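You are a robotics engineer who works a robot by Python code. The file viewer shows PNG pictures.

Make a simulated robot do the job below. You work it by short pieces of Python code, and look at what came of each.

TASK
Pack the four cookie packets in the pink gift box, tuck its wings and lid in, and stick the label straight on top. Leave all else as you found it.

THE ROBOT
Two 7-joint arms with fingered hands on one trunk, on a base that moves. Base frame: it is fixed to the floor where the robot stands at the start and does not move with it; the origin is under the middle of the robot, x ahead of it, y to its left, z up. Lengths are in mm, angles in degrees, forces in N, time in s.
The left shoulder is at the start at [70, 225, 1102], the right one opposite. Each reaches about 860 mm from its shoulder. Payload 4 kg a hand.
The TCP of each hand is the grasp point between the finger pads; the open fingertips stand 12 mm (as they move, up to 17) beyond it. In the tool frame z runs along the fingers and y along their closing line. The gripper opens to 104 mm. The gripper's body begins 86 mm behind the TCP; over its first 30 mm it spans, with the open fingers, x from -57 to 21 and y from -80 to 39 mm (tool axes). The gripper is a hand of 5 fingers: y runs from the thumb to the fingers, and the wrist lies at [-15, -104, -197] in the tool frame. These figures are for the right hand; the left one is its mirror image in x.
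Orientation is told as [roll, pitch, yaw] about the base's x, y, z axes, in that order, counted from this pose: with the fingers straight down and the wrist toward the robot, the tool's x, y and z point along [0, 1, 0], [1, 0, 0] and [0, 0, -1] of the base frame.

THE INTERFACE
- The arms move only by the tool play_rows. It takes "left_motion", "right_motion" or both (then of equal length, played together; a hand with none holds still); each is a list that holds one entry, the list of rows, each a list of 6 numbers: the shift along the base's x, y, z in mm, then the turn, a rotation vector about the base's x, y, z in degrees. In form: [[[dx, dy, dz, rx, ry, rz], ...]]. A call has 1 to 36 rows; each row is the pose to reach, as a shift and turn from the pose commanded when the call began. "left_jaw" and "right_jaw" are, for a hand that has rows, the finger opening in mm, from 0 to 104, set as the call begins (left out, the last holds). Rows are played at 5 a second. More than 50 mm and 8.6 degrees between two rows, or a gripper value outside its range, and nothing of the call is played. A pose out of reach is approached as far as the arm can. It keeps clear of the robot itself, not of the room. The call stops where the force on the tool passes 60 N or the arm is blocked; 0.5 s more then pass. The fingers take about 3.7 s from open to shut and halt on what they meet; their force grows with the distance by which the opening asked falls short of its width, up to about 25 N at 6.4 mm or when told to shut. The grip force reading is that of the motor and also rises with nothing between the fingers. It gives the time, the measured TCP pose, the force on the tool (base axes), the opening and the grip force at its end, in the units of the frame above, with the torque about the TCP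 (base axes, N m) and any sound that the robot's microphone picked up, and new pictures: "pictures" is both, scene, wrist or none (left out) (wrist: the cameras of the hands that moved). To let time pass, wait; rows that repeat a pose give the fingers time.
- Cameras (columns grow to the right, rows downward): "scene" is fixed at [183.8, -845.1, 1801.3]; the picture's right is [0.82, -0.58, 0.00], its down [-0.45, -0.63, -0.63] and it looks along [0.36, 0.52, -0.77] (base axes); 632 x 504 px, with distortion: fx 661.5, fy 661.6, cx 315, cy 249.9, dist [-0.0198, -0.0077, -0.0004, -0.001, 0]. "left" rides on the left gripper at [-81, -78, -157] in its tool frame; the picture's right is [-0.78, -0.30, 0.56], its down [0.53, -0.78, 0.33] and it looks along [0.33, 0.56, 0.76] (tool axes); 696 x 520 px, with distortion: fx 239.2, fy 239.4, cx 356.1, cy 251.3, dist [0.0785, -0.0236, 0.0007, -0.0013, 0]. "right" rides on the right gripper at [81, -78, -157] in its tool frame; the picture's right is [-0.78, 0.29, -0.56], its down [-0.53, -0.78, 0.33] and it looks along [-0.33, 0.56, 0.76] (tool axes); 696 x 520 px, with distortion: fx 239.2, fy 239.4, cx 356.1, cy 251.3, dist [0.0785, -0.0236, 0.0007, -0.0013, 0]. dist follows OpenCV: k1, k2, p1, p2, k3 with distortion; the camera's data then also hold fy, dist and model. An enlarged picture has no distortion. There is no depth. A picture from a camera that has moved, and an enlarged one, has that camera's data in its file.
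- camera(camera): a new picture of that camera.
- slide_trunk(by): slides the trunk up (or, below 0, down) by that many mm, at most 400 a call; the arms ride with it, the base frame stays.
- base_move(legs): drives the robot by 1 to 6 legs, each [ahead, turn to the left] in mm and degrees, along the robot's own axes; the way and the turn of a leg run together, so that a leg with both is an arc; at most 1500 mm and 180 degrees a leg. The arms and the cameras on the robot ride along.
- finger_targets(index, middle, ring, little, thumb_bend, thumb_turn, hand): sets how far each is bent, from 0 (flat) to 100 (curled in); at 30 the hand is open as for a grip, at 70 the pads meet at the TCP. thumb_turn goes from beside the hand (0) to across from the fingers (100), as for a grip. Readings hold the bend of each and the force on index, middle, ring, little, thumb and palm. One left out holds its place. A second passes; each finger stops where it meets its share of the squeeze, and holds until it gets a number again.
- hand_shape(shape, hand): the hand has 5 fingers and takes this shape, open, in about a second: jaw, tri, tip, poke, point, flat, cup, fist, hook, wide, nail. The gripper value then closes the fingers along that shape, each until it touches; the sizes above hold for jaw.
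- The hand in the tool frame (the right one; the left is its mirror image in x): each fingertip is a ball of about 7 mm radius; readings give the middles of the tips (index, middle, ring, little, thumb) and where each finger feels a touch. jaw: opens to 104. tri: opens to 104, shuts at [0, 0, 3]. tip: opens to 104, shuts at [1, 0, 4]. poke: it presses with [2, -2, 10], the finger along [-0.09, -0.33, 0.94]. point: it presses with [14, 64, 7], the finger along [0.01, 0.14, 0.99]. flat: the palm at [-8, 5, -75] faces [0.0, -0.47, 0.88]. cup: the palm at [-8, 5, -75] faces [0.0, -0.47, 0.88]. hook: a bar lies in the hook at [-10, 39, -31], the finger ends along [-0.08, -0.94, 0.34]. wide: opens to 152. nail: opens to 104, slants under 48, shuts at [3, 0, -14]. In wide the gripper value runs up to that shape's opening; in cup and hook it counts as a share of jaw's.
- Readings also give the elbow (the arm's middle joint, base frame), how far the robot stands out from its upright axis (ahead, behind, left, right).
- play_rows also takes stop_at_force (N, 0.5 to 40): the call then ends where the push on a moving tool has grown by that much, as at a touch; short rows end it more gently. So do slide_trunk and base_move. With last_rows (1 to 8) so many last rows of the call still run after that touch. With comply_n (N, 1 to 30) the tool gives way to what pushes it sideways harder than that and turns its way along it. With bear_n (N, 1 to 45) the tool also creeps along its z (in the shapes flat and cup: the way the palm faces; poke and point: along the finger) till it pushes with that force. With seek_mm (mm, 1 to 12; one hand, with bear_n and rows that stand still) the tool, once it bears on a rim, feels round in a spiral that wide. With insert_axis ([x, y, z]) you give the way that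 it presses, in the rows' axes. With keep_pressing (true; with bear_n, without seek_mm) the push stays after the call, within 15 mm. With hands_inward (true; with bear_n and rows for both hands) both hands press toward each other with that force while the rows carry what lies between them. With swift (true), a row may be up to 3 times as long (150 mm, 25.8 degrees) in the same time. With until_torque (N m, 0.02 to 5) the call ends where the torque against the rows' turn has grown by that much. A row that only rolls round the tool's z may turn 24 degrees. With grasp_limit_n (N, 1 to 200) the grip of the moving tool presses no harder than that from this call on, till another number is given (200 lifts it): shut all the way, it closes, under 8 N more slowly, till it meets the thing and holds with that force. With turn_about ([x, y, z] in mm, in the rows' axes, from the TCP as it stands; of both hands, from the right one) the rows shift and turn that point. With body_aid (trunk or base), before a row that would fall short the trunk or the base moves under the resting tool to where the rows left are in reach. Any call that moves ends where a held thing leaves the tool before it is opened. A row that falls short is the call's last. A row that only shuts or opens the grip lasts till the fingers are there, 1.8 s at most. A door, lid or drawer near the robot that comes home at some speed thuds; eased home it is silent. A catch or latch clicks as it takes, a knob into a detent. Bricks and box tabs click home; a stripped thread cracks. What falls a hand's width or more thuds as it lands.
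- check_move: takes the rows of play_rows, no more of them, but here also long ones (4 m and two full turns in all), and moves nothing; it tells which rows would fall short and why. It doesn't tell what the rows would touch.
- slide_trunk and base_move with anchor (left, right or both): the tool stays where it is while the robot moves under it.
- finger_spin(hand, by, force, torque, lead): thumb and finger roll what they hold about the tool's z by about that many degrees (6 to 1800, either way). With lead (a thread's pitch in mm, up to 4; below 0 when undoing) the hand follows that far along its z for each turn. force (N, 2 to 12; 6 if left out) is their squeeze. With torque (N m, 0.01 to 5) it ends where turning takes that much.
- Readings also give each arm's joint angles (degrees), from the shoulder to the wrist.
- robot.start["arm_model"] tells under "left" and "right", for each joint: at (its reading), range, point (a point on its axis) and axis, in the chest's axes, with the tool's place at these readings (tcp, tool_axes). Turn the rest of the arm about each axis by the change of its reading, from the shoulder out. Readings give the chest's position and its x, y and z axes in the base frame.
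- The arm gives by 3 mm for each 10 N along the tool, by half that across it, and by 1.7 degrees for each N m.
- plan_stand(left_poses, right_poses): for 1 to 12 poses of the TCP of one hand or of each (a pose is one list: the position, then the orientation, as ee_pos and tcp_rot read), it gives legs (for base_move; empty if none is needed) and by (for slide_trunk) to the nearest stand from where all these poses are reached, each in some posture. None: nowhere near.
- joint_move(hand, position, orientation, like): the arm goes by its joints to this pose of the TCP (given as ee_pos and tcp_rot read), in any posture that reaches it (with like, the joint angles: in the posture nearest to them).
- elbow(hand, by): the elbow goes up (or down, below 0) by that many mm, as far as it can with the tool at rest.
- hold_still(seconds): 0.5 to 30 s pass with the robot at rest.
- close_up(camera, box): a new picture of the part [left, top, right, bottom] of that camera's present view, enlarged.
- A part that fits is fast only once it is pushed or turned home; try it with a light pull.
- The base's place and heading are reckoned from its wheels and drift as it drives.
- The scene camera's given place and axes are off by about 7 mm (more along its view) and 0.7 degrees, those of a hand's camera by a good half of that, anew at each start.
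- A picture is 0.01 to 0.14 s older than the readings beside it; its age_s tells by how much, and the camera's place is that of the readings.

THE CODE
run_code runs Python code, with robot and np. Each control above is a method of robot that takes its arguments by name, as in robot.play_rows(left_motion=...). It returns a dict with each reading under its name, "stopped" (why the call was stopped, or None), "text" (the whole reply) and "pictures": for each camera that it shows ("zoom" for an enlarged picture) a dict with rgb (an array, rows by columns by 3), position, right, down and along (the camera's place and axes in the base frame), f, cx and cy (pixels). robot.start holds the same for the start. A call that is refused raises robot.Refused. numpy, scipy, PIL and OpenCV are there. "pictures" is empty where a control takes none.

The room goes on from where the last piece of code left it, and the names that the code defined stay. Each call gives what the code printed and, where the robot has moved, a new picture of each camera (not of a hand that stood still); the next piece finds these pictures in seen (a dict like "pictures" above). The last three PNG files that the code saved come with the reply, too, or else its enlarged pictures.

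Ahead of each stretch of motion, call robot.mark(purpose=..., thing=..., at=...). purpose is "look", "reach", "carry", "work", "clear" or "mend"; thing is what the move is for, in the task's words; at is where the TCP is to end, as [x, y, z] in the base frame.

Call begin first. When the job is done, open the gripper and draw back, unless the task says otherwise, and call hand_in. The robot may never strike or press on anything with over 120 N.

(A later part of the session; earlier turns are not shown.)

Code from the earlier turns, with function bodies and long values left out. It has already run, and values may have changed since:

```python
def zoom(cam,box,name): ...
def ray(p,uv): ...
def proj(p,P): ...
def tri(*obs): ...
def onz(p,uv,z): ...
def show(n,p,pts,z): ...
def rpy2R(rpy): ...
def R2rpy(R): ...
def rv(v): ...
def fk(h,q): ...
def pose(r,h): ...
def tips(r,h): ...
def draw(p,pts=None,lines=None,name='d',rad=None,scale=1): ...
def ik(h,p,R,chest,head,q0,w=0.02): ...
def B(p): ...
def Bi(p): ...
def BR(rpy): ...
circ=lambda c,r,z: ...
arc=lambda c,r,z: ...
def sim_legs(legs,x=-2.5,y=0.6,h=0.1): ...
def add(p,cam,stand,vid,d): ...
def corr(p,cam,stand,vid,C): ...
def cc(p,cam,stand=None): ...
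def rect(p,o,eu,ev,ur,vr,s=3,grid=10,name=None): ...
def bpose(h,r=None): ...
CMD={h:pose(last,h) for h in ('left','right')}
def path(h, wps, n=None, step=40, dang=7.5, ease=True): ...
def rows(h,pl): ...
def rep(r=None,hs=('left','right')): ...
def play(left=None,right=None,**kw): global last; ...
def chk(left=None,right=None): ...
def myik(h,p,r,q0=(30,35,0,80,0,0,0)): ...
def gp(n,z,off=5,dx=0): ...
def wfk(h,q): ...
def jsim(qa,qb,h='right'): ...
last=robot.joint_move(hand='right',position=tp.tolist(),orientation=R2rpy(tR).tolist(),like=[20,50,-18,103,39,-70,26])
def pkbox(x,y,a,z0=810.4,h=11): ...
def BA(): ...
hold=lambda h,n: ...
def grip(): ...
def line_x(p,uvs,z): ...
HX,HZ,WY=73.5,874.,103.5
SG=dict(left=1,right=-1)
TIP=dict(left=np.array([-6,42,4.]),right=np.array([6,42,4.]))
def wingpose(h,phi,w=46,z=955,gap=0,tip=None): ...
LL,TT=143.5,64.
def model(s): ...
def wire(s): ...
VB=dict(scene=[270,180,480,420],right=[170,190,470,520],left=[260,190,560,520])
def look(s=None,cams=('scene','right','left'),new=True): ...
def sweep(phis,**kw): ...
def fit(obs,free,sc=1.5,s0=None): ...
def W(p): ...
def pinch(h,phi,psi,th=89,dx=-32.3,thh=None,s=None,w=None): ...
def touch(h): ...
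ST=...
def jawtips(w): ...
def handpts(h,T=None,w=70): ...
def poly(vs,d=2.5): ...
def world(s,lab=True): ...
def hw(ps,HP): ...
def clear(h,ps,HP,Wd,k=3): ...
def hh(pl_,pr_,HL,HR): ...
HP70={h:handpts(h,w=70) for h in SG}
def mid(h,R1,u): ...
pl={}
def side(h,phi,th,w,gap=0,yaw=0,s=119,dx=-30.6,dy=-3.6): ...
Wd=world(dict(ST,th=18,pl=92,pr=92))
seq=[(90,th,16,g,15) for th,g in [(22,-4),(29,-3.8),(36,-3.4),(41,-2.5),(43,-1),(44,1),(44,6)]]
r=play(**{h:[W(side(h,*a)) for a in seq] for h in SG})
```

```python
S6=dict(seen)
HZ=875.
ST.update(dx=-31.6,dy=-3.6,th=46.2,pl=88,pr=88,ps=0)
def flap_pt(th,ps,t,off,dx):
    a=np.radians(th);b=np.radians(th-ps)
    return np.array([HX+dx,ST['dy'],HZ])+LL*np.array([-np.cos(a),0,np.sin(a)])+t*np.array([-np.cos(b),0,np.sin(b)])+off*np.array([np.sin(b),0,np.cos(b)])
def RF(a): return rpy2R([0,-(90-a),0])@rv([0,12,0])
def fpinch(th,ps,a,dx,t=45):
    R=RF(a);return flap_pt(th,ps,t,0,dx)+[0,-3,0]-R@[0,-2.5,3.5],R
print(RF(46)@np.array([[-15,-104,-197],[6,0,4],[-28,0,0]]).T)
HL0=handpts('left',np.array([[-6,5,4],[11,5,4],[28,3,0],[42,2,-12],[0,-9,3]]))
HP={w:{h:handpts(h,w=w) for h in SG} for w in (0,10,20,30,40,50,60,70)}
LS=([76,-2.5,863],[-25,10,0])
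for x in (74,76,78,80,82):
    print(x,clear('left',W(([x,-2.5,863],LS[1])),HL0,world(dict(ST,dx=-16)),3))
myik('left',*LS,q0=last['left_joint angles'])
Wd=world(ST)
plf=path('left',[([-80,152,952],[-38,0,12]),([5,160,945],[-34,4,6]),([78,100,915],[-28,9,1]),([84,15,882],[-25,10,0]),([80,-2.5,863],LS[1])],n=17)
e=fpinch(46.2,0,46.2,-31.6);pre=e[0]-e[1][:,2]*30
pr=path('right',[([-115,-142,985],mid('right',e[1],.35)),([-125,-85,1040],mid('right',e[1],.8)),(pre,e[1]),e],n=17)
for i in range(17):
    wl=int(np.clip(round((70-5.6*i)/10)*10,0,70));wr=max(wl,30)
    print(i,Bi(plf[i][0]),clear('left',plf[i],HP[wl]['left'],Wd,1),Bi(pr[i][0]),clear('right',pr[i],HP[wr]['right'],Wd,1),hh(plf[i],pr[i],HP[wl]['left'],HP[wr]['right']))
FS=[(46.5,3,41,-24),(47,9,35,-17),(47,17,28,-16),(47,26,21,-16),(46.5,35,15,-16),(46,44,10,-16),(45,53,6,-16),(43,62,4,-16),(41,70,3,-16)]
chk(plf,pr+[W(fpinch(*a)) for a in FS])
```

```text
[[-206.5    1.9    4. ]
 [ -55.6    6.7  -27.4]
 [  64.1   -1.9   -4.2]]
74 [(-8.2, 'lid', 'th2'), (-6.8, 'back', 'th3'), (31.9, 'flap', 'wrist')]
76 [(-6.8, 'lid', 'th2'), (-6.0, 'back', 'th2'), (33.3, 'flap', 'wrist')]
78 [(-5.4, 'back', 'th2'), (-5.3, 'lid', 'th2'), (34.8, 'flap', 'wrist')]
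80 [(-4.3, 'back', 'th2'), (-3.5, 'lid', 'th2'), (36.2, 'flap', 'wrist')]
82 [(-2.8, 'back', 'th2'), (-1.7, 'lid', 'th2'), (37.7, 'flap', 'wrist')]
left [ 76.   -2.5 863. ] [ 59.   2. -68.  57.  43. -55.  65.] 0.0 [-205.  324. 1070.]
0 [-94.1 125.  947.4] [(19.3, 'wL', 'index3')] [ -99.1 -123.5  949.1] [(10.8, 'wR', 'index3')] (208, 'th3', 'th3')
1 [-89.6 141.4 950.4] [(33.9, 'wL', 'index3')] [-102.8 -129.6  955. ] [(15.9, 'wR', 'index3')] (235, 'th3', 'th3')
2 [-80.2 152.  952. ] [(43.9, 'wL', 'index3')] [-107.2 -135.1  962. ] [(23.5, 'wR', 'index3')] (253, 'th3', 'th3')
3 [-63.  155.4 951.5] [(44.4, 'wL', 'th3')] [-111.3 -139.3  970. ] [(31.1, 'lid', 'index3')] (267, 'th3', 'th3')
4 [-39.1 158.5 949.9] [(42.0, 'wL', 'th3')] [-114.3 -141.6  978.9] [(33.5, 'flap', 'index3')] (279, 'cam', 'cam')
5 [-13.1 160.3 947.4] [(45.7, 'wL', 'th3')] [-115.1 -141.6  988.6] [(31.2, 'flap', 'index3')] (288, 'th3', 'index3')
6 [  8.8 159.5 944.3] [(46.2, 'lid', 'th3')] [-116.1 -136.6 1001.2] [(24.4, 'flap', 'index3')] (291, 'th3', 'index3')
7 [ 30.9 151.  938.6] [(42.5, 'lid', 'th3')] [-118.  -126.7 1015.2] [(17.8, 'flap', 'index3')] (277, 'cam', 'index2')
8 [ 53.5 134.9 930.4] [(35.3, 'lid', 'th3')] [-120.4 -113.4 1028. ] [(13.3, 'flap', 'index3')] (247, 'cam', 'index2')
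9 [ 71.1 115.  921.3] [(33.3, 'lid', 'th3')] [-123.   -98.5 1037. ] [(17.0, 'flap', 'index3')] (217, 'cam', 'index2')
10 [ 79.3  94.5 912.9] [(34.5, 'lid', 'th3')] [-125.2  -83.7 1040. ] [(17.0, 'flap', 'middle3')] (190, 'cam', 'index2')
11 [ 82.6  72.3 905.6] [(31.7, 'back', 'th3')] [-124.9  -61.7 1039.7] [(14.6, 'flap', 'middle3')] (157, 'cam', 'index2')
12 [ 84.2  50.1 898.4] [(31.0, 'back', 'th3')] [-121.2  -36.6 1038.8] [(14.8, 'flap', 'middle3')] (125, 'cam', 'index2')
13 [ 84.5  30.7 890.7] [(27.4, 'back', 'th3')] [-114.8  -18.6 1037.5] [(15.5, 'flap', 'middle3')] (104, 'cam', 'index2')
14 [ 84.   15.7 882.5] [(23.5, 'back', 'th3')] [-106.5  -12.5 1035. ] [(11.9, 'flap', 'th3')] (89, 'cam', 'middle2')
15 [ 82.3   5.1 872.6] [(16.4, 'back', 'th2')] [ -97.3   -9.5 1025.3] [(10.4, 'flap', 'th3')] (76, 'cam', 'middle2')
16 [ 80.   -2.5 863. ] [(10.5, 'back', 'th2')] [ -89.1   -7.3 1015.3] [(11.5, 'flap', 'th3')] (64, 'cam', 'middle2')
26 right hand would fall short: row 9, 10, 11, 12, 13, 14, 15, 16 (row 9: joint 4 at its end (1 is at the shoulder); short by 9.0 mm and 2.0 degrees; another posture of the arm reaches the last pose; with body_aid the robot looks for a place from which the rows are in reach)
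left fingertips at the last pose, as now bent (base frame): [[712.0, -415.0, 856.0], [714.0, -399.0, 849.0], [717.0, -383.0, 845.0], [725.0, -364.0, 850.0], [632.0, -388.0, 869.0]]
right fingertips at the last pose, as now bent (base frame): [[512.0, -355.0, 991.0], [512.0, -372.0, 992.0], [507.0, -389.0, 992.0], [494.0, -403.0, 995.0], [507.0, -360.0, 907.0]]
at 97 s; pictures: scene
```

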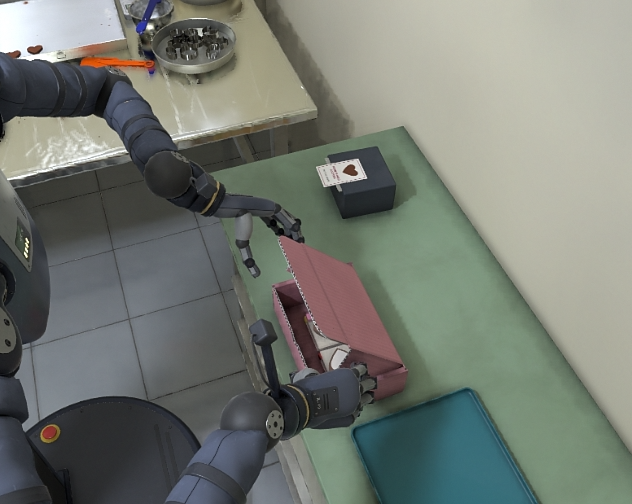

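```python
for dx in (-22,-20,-18): print(dx,clear('left',W(([79,-2.5,866],LS[1])),HL0,world(dict(ST,dx=dx)),3))
plf=path('left',[([-80,146,952],[-38,0,12]),([5,150,945],[-34,4,6]),([76,95,912],[-28,9,1]),([82,15,882],[-25,10,0]),([79,-2.5,866],LS[1])],n=17)
e=fpinch(46.2,0,37,-31.6);pre=e[0]+np.array([-.69,-.2,.72])*24
pr=path('right',[([-108,-140,985],mid('right',e[1],.45)),([-112,-92,1032],mid('right',e[1],.9)),(pre+[0,-10,0],e[1]),e],n=17)
for i in range(17):
    wl=int(np.clip(round((70-5.6*i)/10)*10,0,70));wr=max(wl,30)
    print(i,Bi(plf[i][0]),clear('left',plf[i],HP[wl]['left'],Wd,1),Bi(pr[i][0]),clear('right',pr[i],HP[wr]['right'],Wd,1))
FS=[(47,5,33,-22),(47,14,28,-20),(47,24,22,-20),(46.5,34,16,-20),(46,44,10,-20),(45,53,6,-20),(43,62,4,-20),(41,70,3,-20)]
chk(plf,pr+[W(fpinch(*a)) for a in FS]+[W(fpinch(22,105,20,-20))])
```

```text
-22 [(1.4, 'back', 'th2'), (2.3, 'lid', 'th2'), (41.9, 'flap', 'wrist')]
-20 [(-0.0, 'back', 'th2'), (0.5, 'lid', 'th2'), (40.5, 'flap', 'wrist')]
-18 [(-1.3, 'back', 'th2'), (-1.1, 'lid', 'th2'), (39.0, 'flap', 'wrist')]
0 [-93.4 123.8 947.6] [(18.1, 'wL', 'index3')] [ -97.7 -122.6  948. ] [(10.0, 'wR', 'index3')]
1 [-88.1 138.5 950.7] [(30.9, 'wL', 'index3')] [ -99.7 -127.8  952.5] [(13.8, 'wR', 'index3')]
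2 [-77.8 146.5 952. ] [(38.4, 'wL', 'index3')] [-101.9 -132.5  958. ] [(19.2, 'wR', 'index3')]
3 [-60.4 149.4 951.4] [(38.2, 'wL', 'th3')] [-104.2 -136.2  964.3] [(25.2, 'wR', 'index3')]
4 [-37.6 151.2 949.8] [(34.7, 'wL', 'th3')] [-106.3 -138.6  971.4] [(28.0, 'lid', 'index3')]
5 [-13.1 151.5 947.5] [(37.0, 'wL', 'th3')] [-107.7 -139.8  979.2] [(29.8, 'flap', 'index3')]
6 [  8.1 149.4 944.4] [(36.1, 'lid', 'th3')] [-108.  -139.8  987.7] [(27.9, 'flap', 'index3')]
7 [ 29.4 141.6 938.4] [(33.4, 'lid', 'th3')] [-108.5 -135.8  998.8] [(22.2, 'flap', 'index3')]
8 [ 51.2 127.8 929.3] [(28.5, 'lid', 'th3')] [-109.3 -127.7 1011.1] [(17.0, 'flap', 'index3')]
9 [ 68.4 110.3 919.4] [(28.9, 'lid', 'th3')] [-110.3 -116.4 1022.1] [(13.7, 'flap', 'index3')]
10 [ 76.8  91.7 910.6] [(31.1, 'lid', 'th3')] [-111.3 -103.4 1029.7] [(14.7, 'flap', 'index3')]
11 [ 80.1  71.2 903.5] [(28.5, 'back', 'th3')] [-112.1  -89.5 1032. ] [(14.3, 'flap', 'index3')]
12 [ 81.7  50.2 897. ] [(28.2, 'back', 'th3')] [-112.5  -66.1 1032.2] [(13.0, 'flap', 'middle3')]
13 [ 82.2  31.4 890.2] [(25.1, 'back', 'th3')] [-111.   -40.2 1032.4] [(14.2, 'flap', 'middle3')]
14 [ 82.1  16.5 882.9] [(22.0, 'back', 'th3')] [-106.7  -22.8 1032.4] [(11.8, 'flap', 'th3')]
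15 [ 80.8   5.5 874.3] [(16.1, 'back', 'th2')] [ -98.8  -13.4 1025.7] [(10.5, 'flap', 'th3')]
16 [ 79.   -2.5 866. ] [(10.4, 'back', 'th2')] [ -89.8   -7.3 1015.1] [(11.3, 'flap', 'th3')]
26 every row is in reach
left fingertips at the last pose, as now bent (base frame): [[711.0, -415.0, 859.0], [713.0, -398.0, 852.0], [716.0, -383.0, 848.0], [724.0, -364.0, 853.0], [631.0, -388.0, 872.0]]
right fingertips at the last pose, as now bent (base frame): [[529.0, -360.0, 926.0], [529.0, -377.0, 925.0], [524.0, -394.0, 925.0], [512.0, -407.0, 932.0], [501.0, -358.0, 847.0]]
at 97 s; pictures: scene
```

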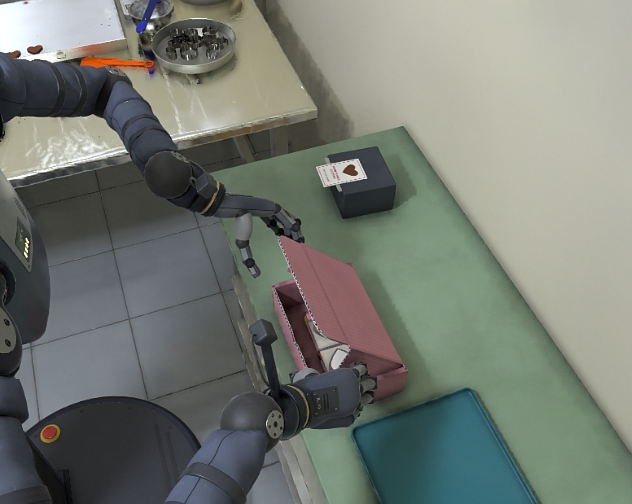

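```python
robot.mark(purpose='reach',thing='front flap of the lid',at=B(e[0]).tolist())
r=play(plf,pr,left_jaw=0,right_jaw=36)
VB.update(right=[120,130,560,520],left=[200,130,640,520])
look(ST)
```

```text
t 100.9 stopped None {"left joints allow a turn about the tool's z of": [30.0, -50.0], "right joints allow a turn about the tool's z of": [90.0, -110.0]}
  left [ 77.5  -3.8 866.4] [-24.8  10.    0.4] F [-0.1 -0.7  0. ] w 0.0 gf 2.5 ff [0.0, 0.0, 0.1, 0.1, 0.0, 0.0] 
    q [65.3, 3.1, -79.7, 56.8, 51.1, -50.8, 69.9] el [-191.6  328.8 1096.8] 
    tips [[-6.7, 4.4, 4.4], [10.9, 1.8, 3.5], [27.2, 4.0, -0.4], [43.7, 4.8, -12.3], [0.2, -5.5, 2.9]]
  right [ -90.    -7.5 1014.3] [ 12.8 -53.2  -0.4] F [-0.6 -0.1  0. ] w 36.2 gf 0.0 ff [0.0, 0.1, 0.0, 0.0, 0.1, 0.0] 
    q [12.6, 45.9, -53.0, 136.0, -46.5, -56.7, 85.0] el [-439.7 -337.1 1000.3] 
    tips [[5.2, 24.2, 4.1], [-10.8, 25.0, 4.2], [-28.6, 24.6, -0.7], [-42.2, 28.1, -11.9], [0.2, -25.7, 3.2]]
at 101 s; pictures: scene, right, left, v_scene.png, v_right.png, v_left.png
```

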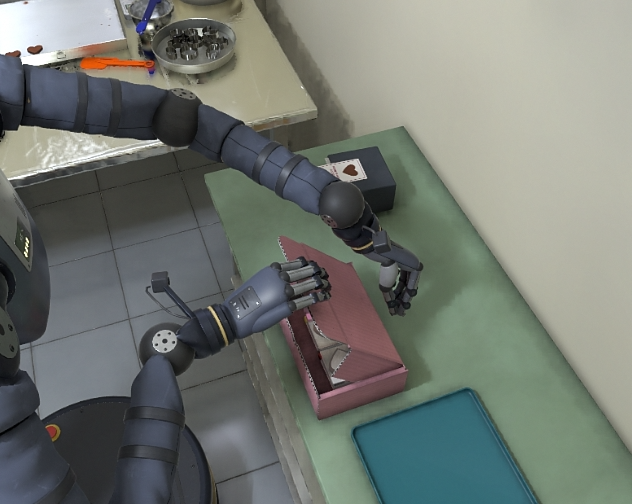

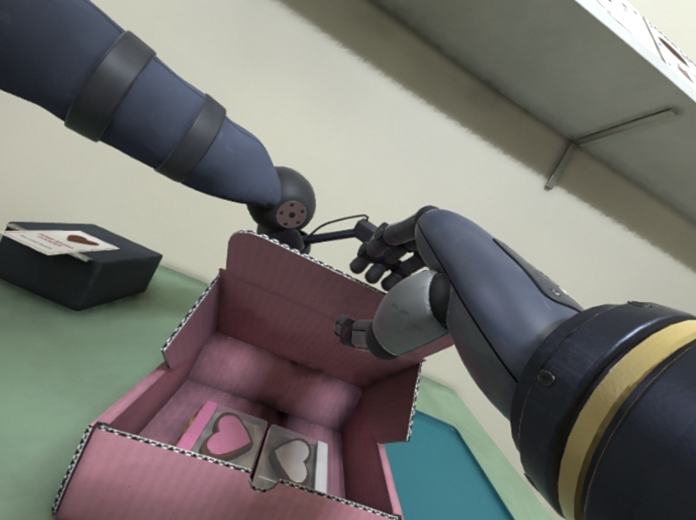

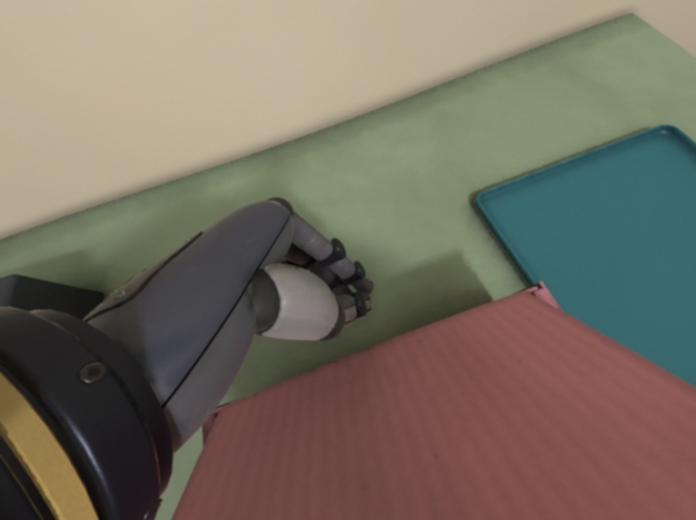

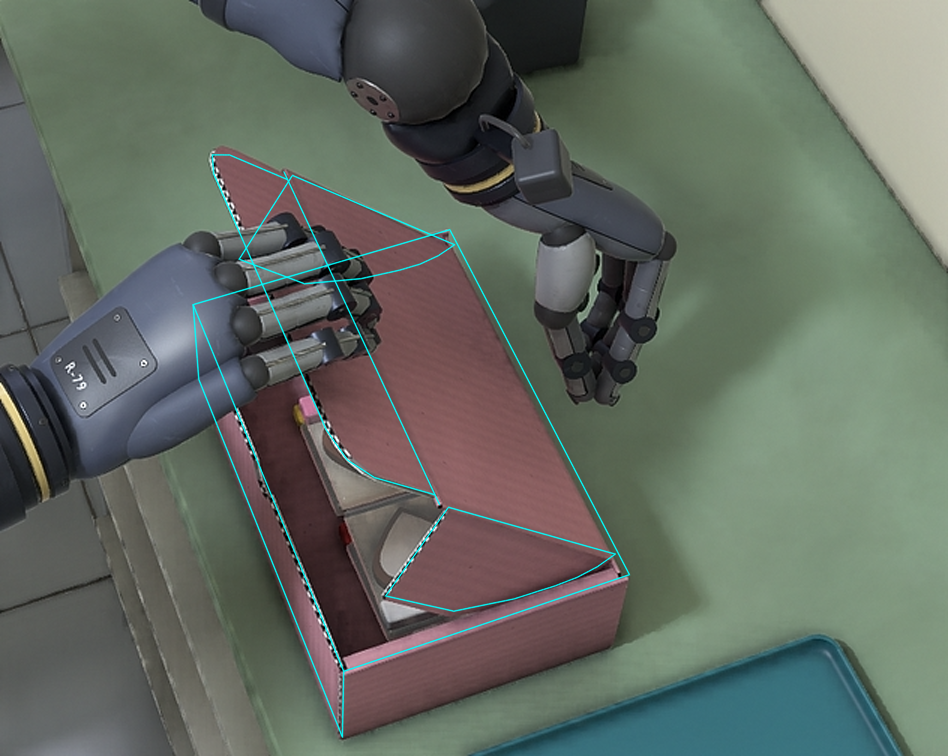

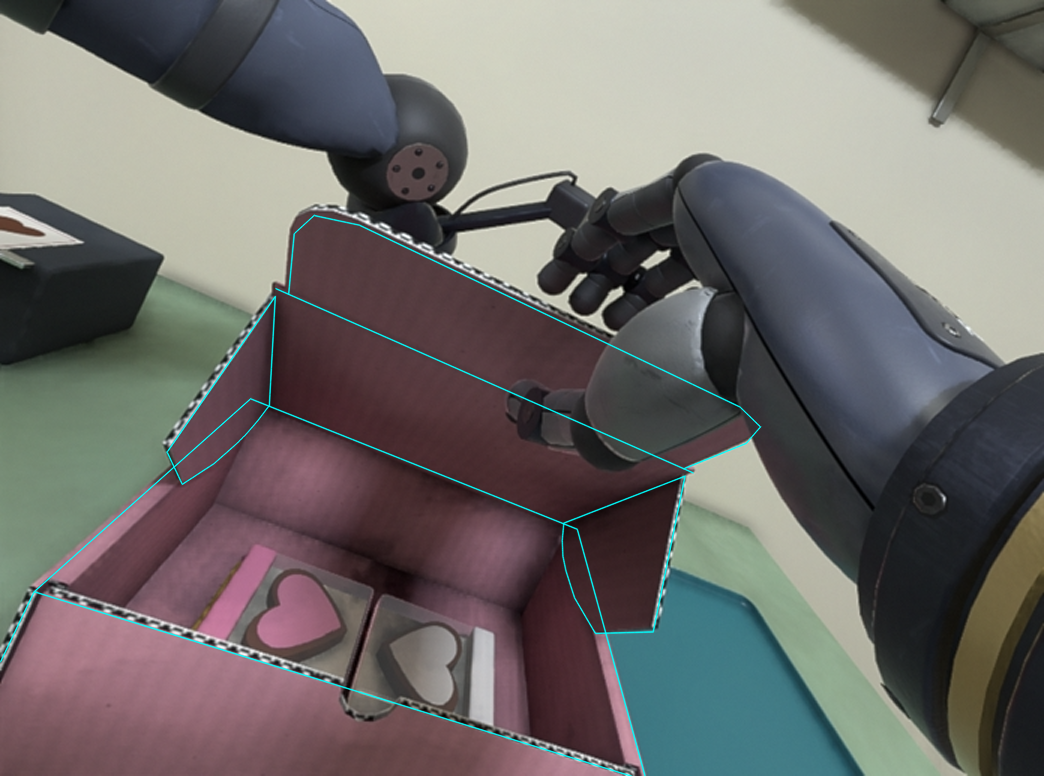

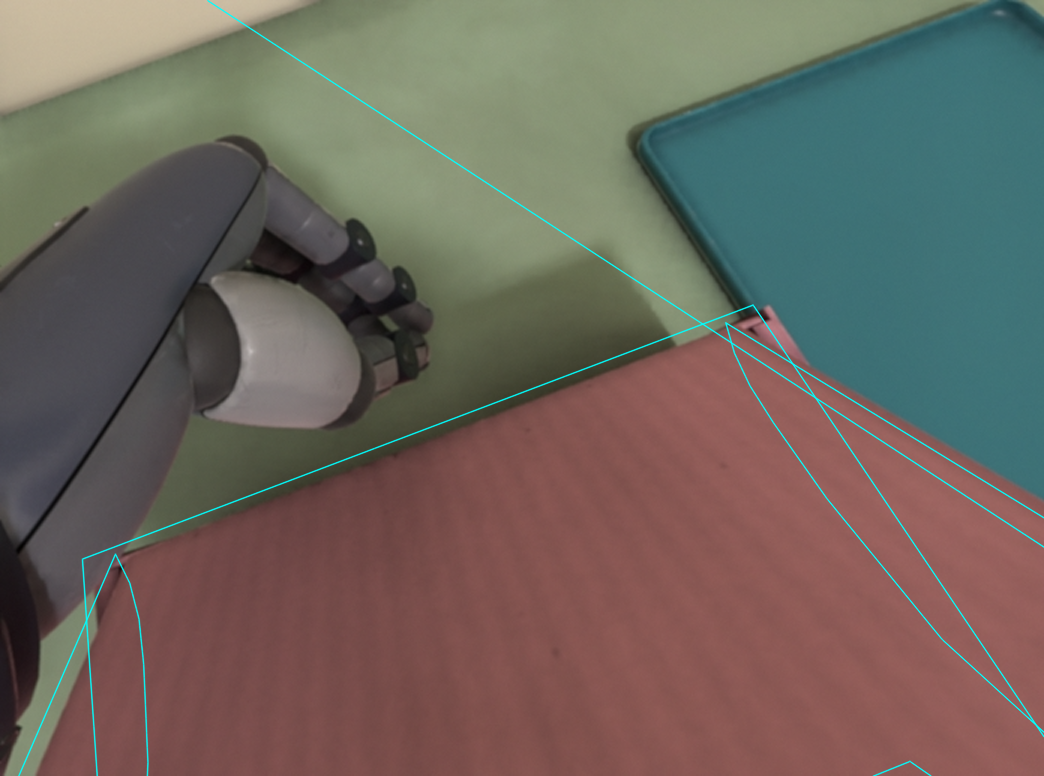

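```python
robot.mark(purpose='work',thing='front flap of the lid',at=B(fpinch(22,105,20,-16)[0]).tolist())
r=play(right=hold('right',6),right_jaw=0,grasp_limit_n=12)
print(touch('right'))
if r['right_finger forces'][4]>5:
    FS=[(47,5,35,-26),(47,10,31,-19),(47,18,26,-15),(46.5,27,20,-15),(46,37,14,-15)]
    r=play(right=[W(fpinch(*a)) for a in FS]);rep(r,['left'])
    for h in SG: print(h,touch(h),r[h+'_moment'])
    ST.update(th=46,ps=35,dx=-16);look(ST)
```

```text
t 103.6 stopped None {'left_mean force': [-0.02, -0.01, 0.14], 'right_mean force': [0.06, 0.03, 0.15], 'right_touch': [[6.4, 2.4, 2.0], [-10.8, -0.1, 1.8], [-28.5, -0.7, -0.2], [-43.0, -0.8, -13.4], [-0.2, -1.9, 3.9]], "right joints allow a turn about the tool's z of": [90.0, -110.0]}
  right [ -90.4   -7.7 1014.6] [ 12.3 -53.1  -0. ] F [ 0.7 -0.1  0.3] w 0.2 gf 11.5 ff [5.6, 1.9, 2.9, 0.8, 11.4, 0.0] 
    q [12.7, 46.1, -53.1, 136.2, -46.1, -56.7, 84.6] el [-439.7 -340.8 1001.3] 
    tips [[5.5, 6.4, 4.1], [-10.0, 6.4, 3.5], [-27.6, 3.7, 1.1], [-43.0, 5.0, -12.4], [-0.2, -6.4, 2.9]]
[[-88.5, -1.0, 1016.2], [-87.2, -17.9, 1012.1], [-86.1, -35.6, 1010.5], [-94.0, -52.6, 1016.3], [-88.4, -7.1, 1010.8]]
t 105.2 stopped None {'right_touch': [[7.3, 3.3, 1.1], [-10.4, 1.2, 1.2], [-26.9, -0.7, -1.5], [-42.9, 0.8, -14.2], [-0.3, -2.5, 5.2]], "right joints allow a turn about the tool's z of": [130.0, -70.0]}
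  right [-90.   -7.5 991.3] [ 11.8 -76.1   0.7] F [-3.4  0.9  3.6] w 0.2 gf 11.9 ff [6.7, 3.1, 2.2, 2.9, 13.7, 0.1] 
    q [5.9, 42.1, -55.8, 118.4, -95.9, -54.4, 118.1] el [-464.4 -322.9  978.4] 
    tips [[6.2, 7.9, 4.2], [-10.0, 6.4, 3.5], [-28.6, 4.4, 0.2], [-43.0, 5.0, -12.4], [1.5, -5.8, 3.4]]
t 105.2 stopped None {'right_touch': [[7.3, 3.3, 1.1], [-10.4, 1.2, 1.2], [-26.9, -0.7, -1.5], [-42.9, 0.8, -14.2], [-0.3, -2.5, 5.2]], "right joints allow a turn about the tool's z of": [130.0, -70.0]}
  left [ 78.   -2.8 866.5] [-24.8   9.9   0.4] F [ 1.5 -0.6  0.4] w 0.0 gf 3.2 ff [0.1, 0.0, 0.1, 0.0, 0.0, 0.0] 
    q [65.4, 3.2, -79.7, 56.9, 51.2, -50.8, 69.9] el [-192.3  332.6 1097.4] 
    tips [[-6.7, 4.4, 4.4], [10.9, 1.8, 3.5], [27.2, 4.0, -0.4], [43.7, 4.8, -12.3], [0.4, -4.6, 2.3]]
left [] [0.01, 0.02, 0.02]
right [[-89.7, -0.1, 994.6], [-86.4, -17.4, 991.7], [-86.0, -34.1, 989.7], [-94.3, -52.5, 993.3], [-85.6, -6.7, 987.6]] [-0.19, 0.11, 0.0]
at 105 s; pictures: scene, right, v_scene.png, v_right.png, v_left.png
```

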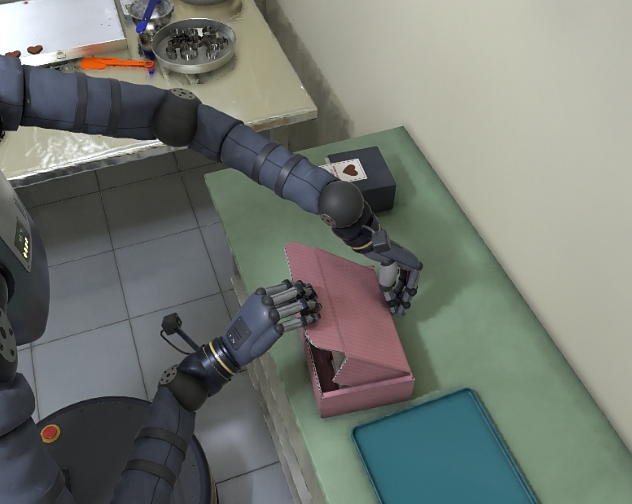

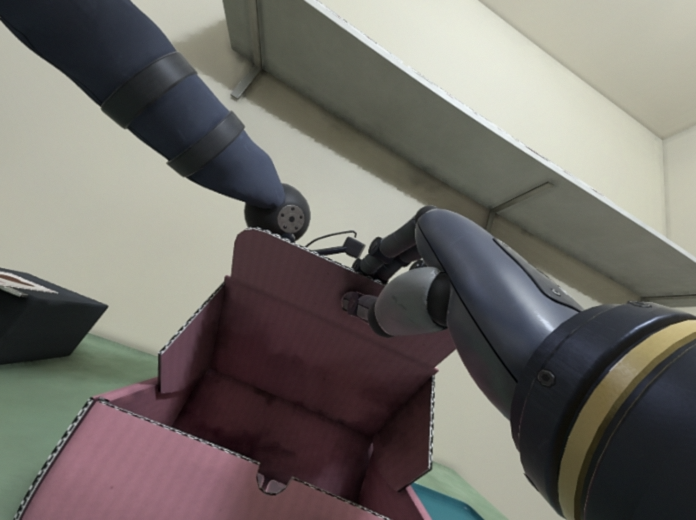

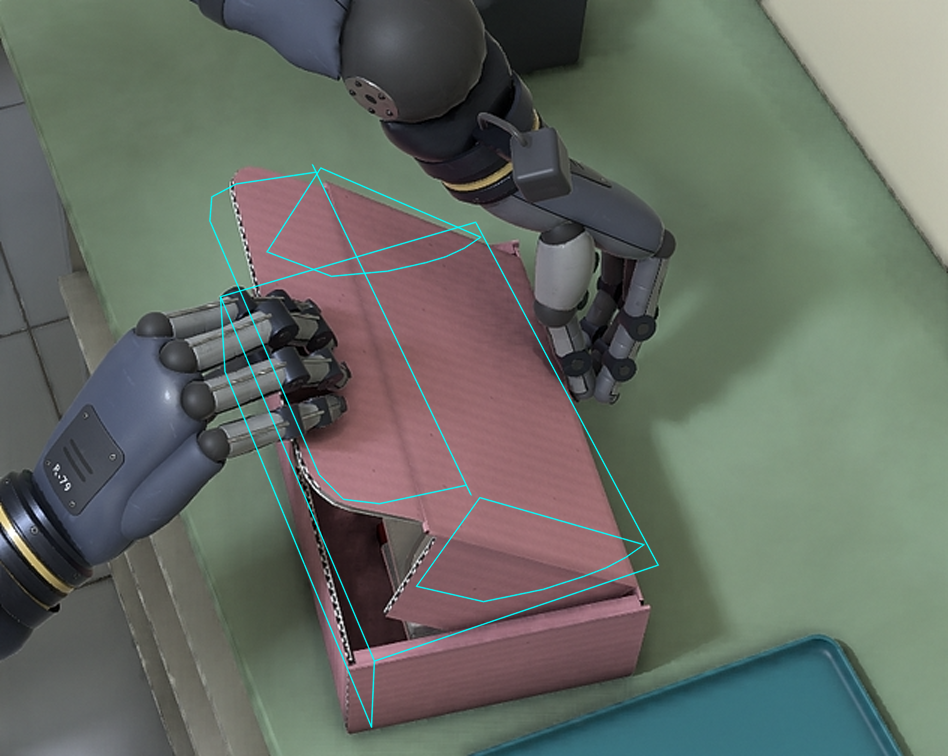

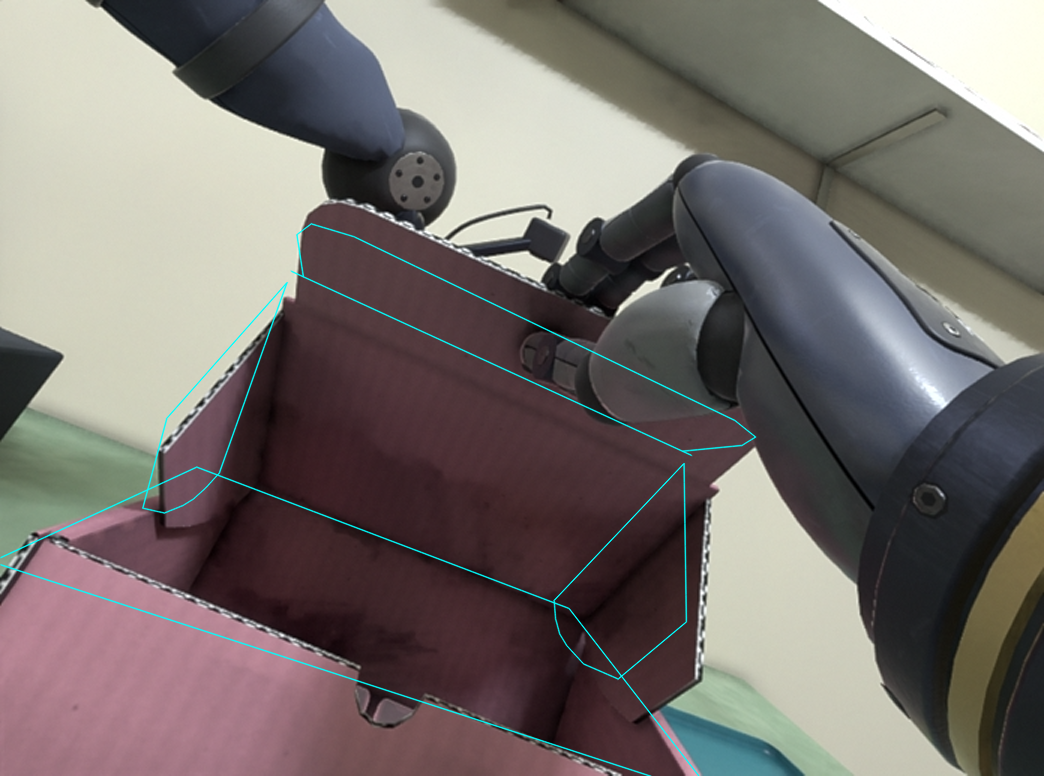

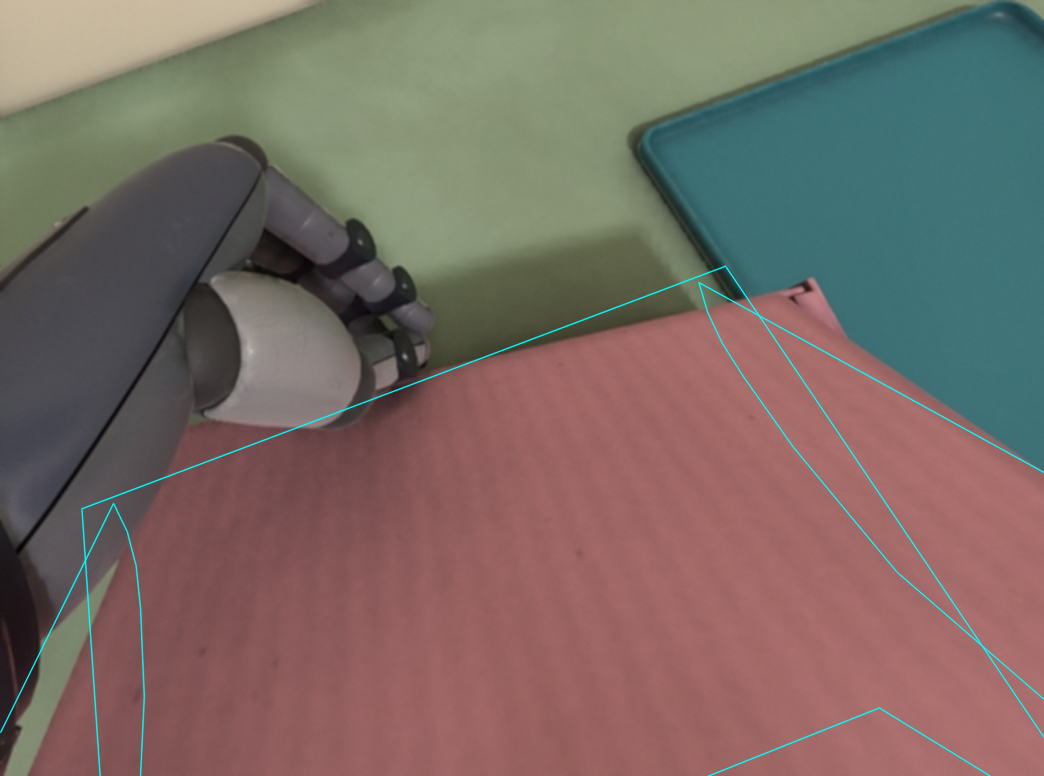

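```python
ST=fit(dict(scene=dict(FRb=(347,731),BRb=(635,673),BRt=(650,606),FRt=(347,666),BLt=(516,241),lidR=(426,531),wRt=(386,612),lidL=(323,180)),
 right=dict(FLt=(32,537),lidL=(285,298),lidR=(719,488),wRt=(700,678),wLt=(162,450)),
 left=dict(BRt=(813,278))),['dx','dy','yaw','th'],s0=dict(ST,th=42,yaw=-8))
P=model(ST);c=(P['lidL']+P['lidR'])/2;Rb=rv([0,0,ST['yaw']])
for t in touch('right'):
    d=(np.array(t)-c)@Rb;print(d,np.hypot(d[0],d[2]).round(1),ST['th']-np.degrees(np.arctan2(d[2],-d[0])))
ST['ps']=15
look(ST,new=False)
```

```text
{'dx': -14.4, 'dy': -12.6, 'yaw': -7.3, 'th': 40.1, 'pl': 88.0, 'pr': 88.0, 'ps': 35.0} res [-0.7  0.3 -2.1 -0.7 -1.3 -1.   0.1 -0.   0.  -0.5  0.6 -1.4 -0.2 -0.4
  1.2  1.1  1.   1.3  2.3  1.  -0.6  0.4  0.2  0.8  1.2  1.5 -4.1  2.1]
[-40.    2.8  27.2] 48.4 5.851778833405717
[-34.5 -13.9  24.3] 42.2 4.920402413099829
[-32.  -30.5  22.3] 39.0 5.182336023568396
[-37.9 -49.8  25.9] 45.9 5.6970445013358955
[-35.1  -3.2  20.2] 40.5 10.138057966445047
at 105 s; pictures: v_scene.png, v_right.png, v_left.png
```

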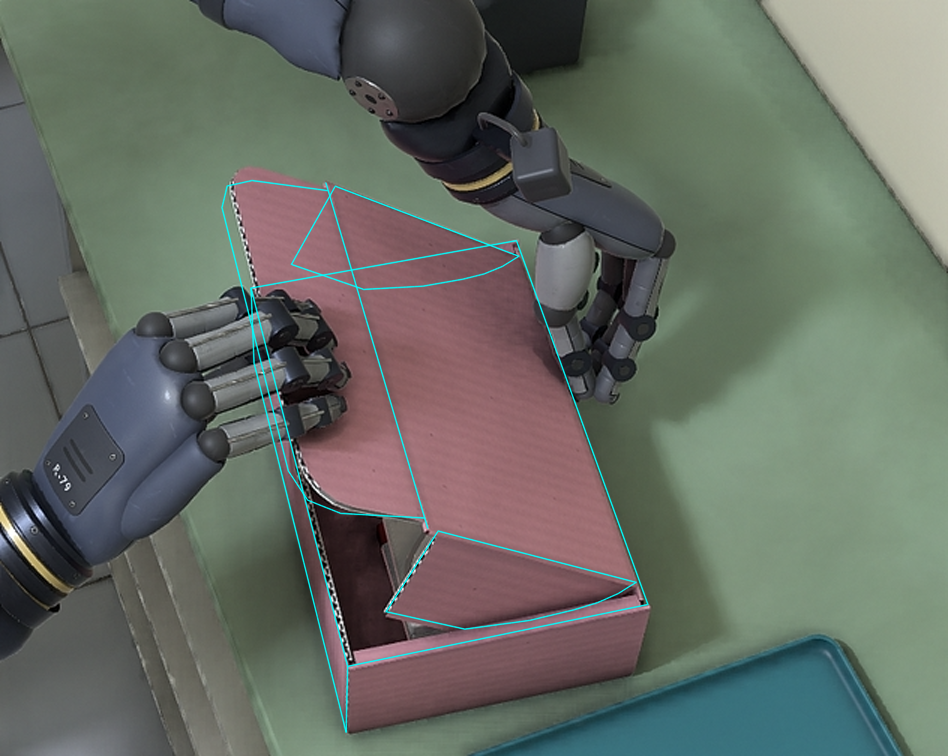

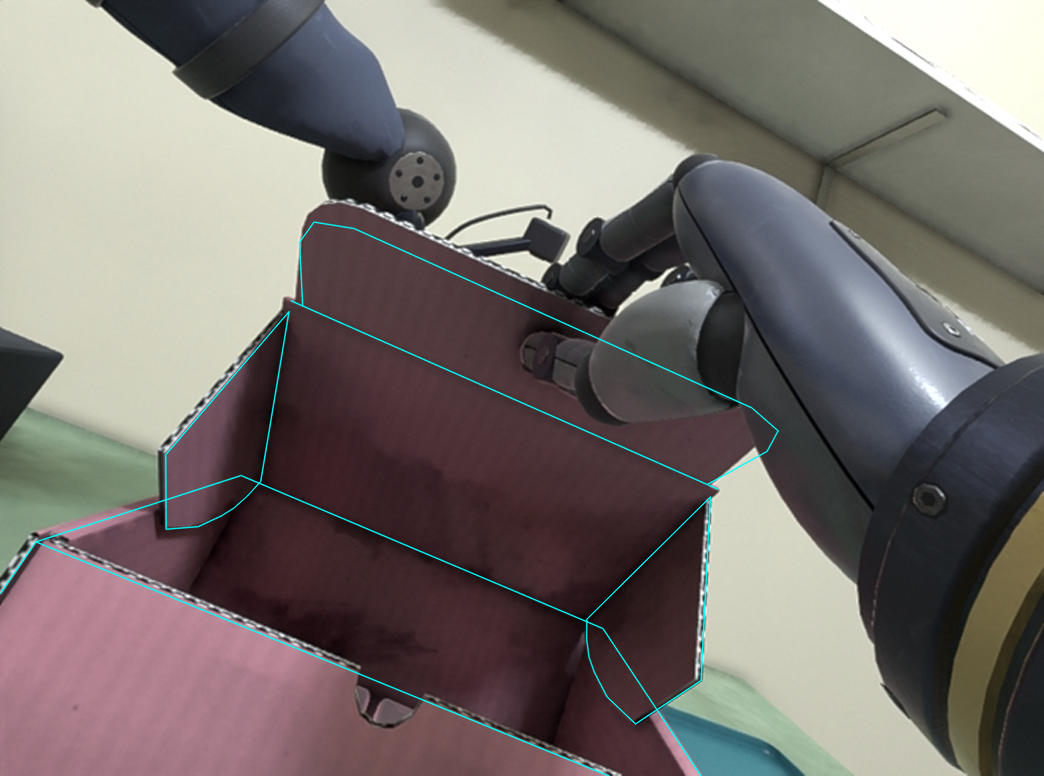

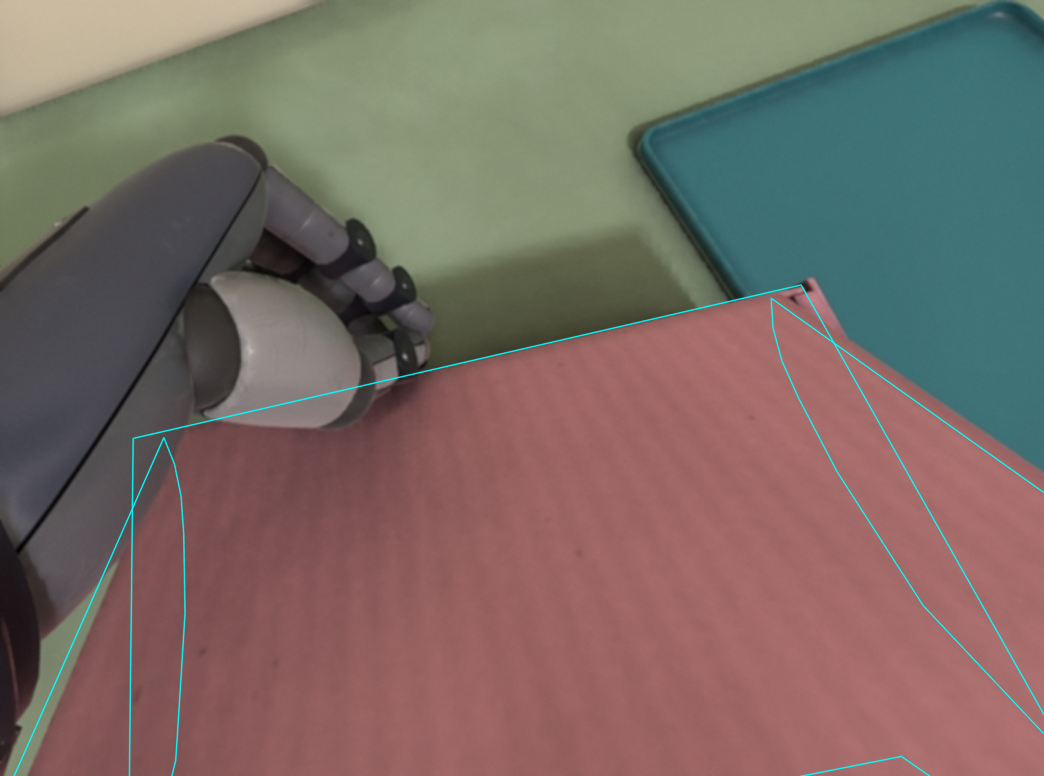

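```python
Hc=np.array([59.5,0,HZ]);p0=Bi(CMD['right'][0]);d=p0-Hc;r0=np.hypot(d[0],d[2]);e0=np.degrees(np.arctan2(d[2],-d[0]));print(r0,e0)
pl=[]
for dr,de,dy in [(4,.5,0),(8,1.5,-1),(12,3,-2),(16,4.8,-3)]:
    a=np.radians(e0-de);pl.append((B(Hc+[-(r0-dr)*np.cos(a),p0[1]+dy,(r0-dr)*np.sin(a)]),CMD['right'][1]))
r=play(right=pl,stop_at_force=22,grasp_limit_n=15);rep(r,['left'])
for h in SG: print(h,touch(h),r[h+'_moment'])
ST.update(th=42,ps=45);look(ST)
```

```text
186.40035166321275 37.517603967648974
t 106.6 stopped None {'left_touch': [None, None, None, None, [0.5, -2.9, -1.0]], 'right_touch': [[7.0, 4.6, 2.9], [-11.3, 2.2, 1.9], [-27.8, 0.3, 0.5], [-42.1, 2.2, -12.7], [0.7, 0.0, 2.9]], "right joints allow a turn about the tool's z of": [140.0, -80.0]}
  right [-91.3  -8.7 972.7] [ 11.9 -76.6   0.6] F [-13.7   0.5   9.8] w 0.2 gf 15.3 ff [8.6, 4.9, 4.0, 3.4, 18.5, 0.0] 
    q [5.8, 41.7, -57.0, 114.6, -99.5, -55.8, 122.4] el [-466.7 -321.4  977. ] 
    tips [[6.7, 8.5, 3.8], [-11.7, 7.5, 2.8], [-27.8, 4.3, 0.5], [-42.7, 6.1, -12.5], [1.6, -4.9, 1.6]]
t 106.6 stopped None {'left_touch': [None, None, None, None, [0.5, -2.9, -1.0]], 'right_touch': [[7.0, 4.6, 2.9], [-11.3, 2.2, 1.9], [-27.8, 0.3, 0.5], [-42.1, 2.2, -12.7], [0.7, 0.0, 2.9]], "right joints allow a turn about the tool's z of": [140.0, -80.0]}
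  left [ 78.7  -3.3 869.4] [-24.9   9.7   0.5] F [ 9.  -1.3  1.7] w 0.0 gf 8.3 ff [0.0, 0.0, 0.0, 0.0, 15.8, 0.1] 
    q [65.6, 3.1, -79.5, 56.5, 51.4, -50.7, 69.6] el [-191.5  330.4 1097.6] 
    tips [[-7.1, 7.1, 5.4], [12.5, 2.6, 4.1], [27.2, 4.0, -0.4], [43.7, 4.8, -12.3], [-1.3, 0.9, 0.6]]
left [None, None, None, None, [75.9, -2.4, 870.6]] [0.06, 0.06, 0.0]
right [[-88.9, -1.2, 976.9], [-86.6, -19.3, 973.9], [-84.8, -35.7, 971.5], [-93.9, -52.5, 975.7], [-88.7, -7.3, 972.1]] [-0.26, 0.08, 0.06]
at 107 s; pictures: scene, right, v_scene.png, v_right.png, v_left.png
```

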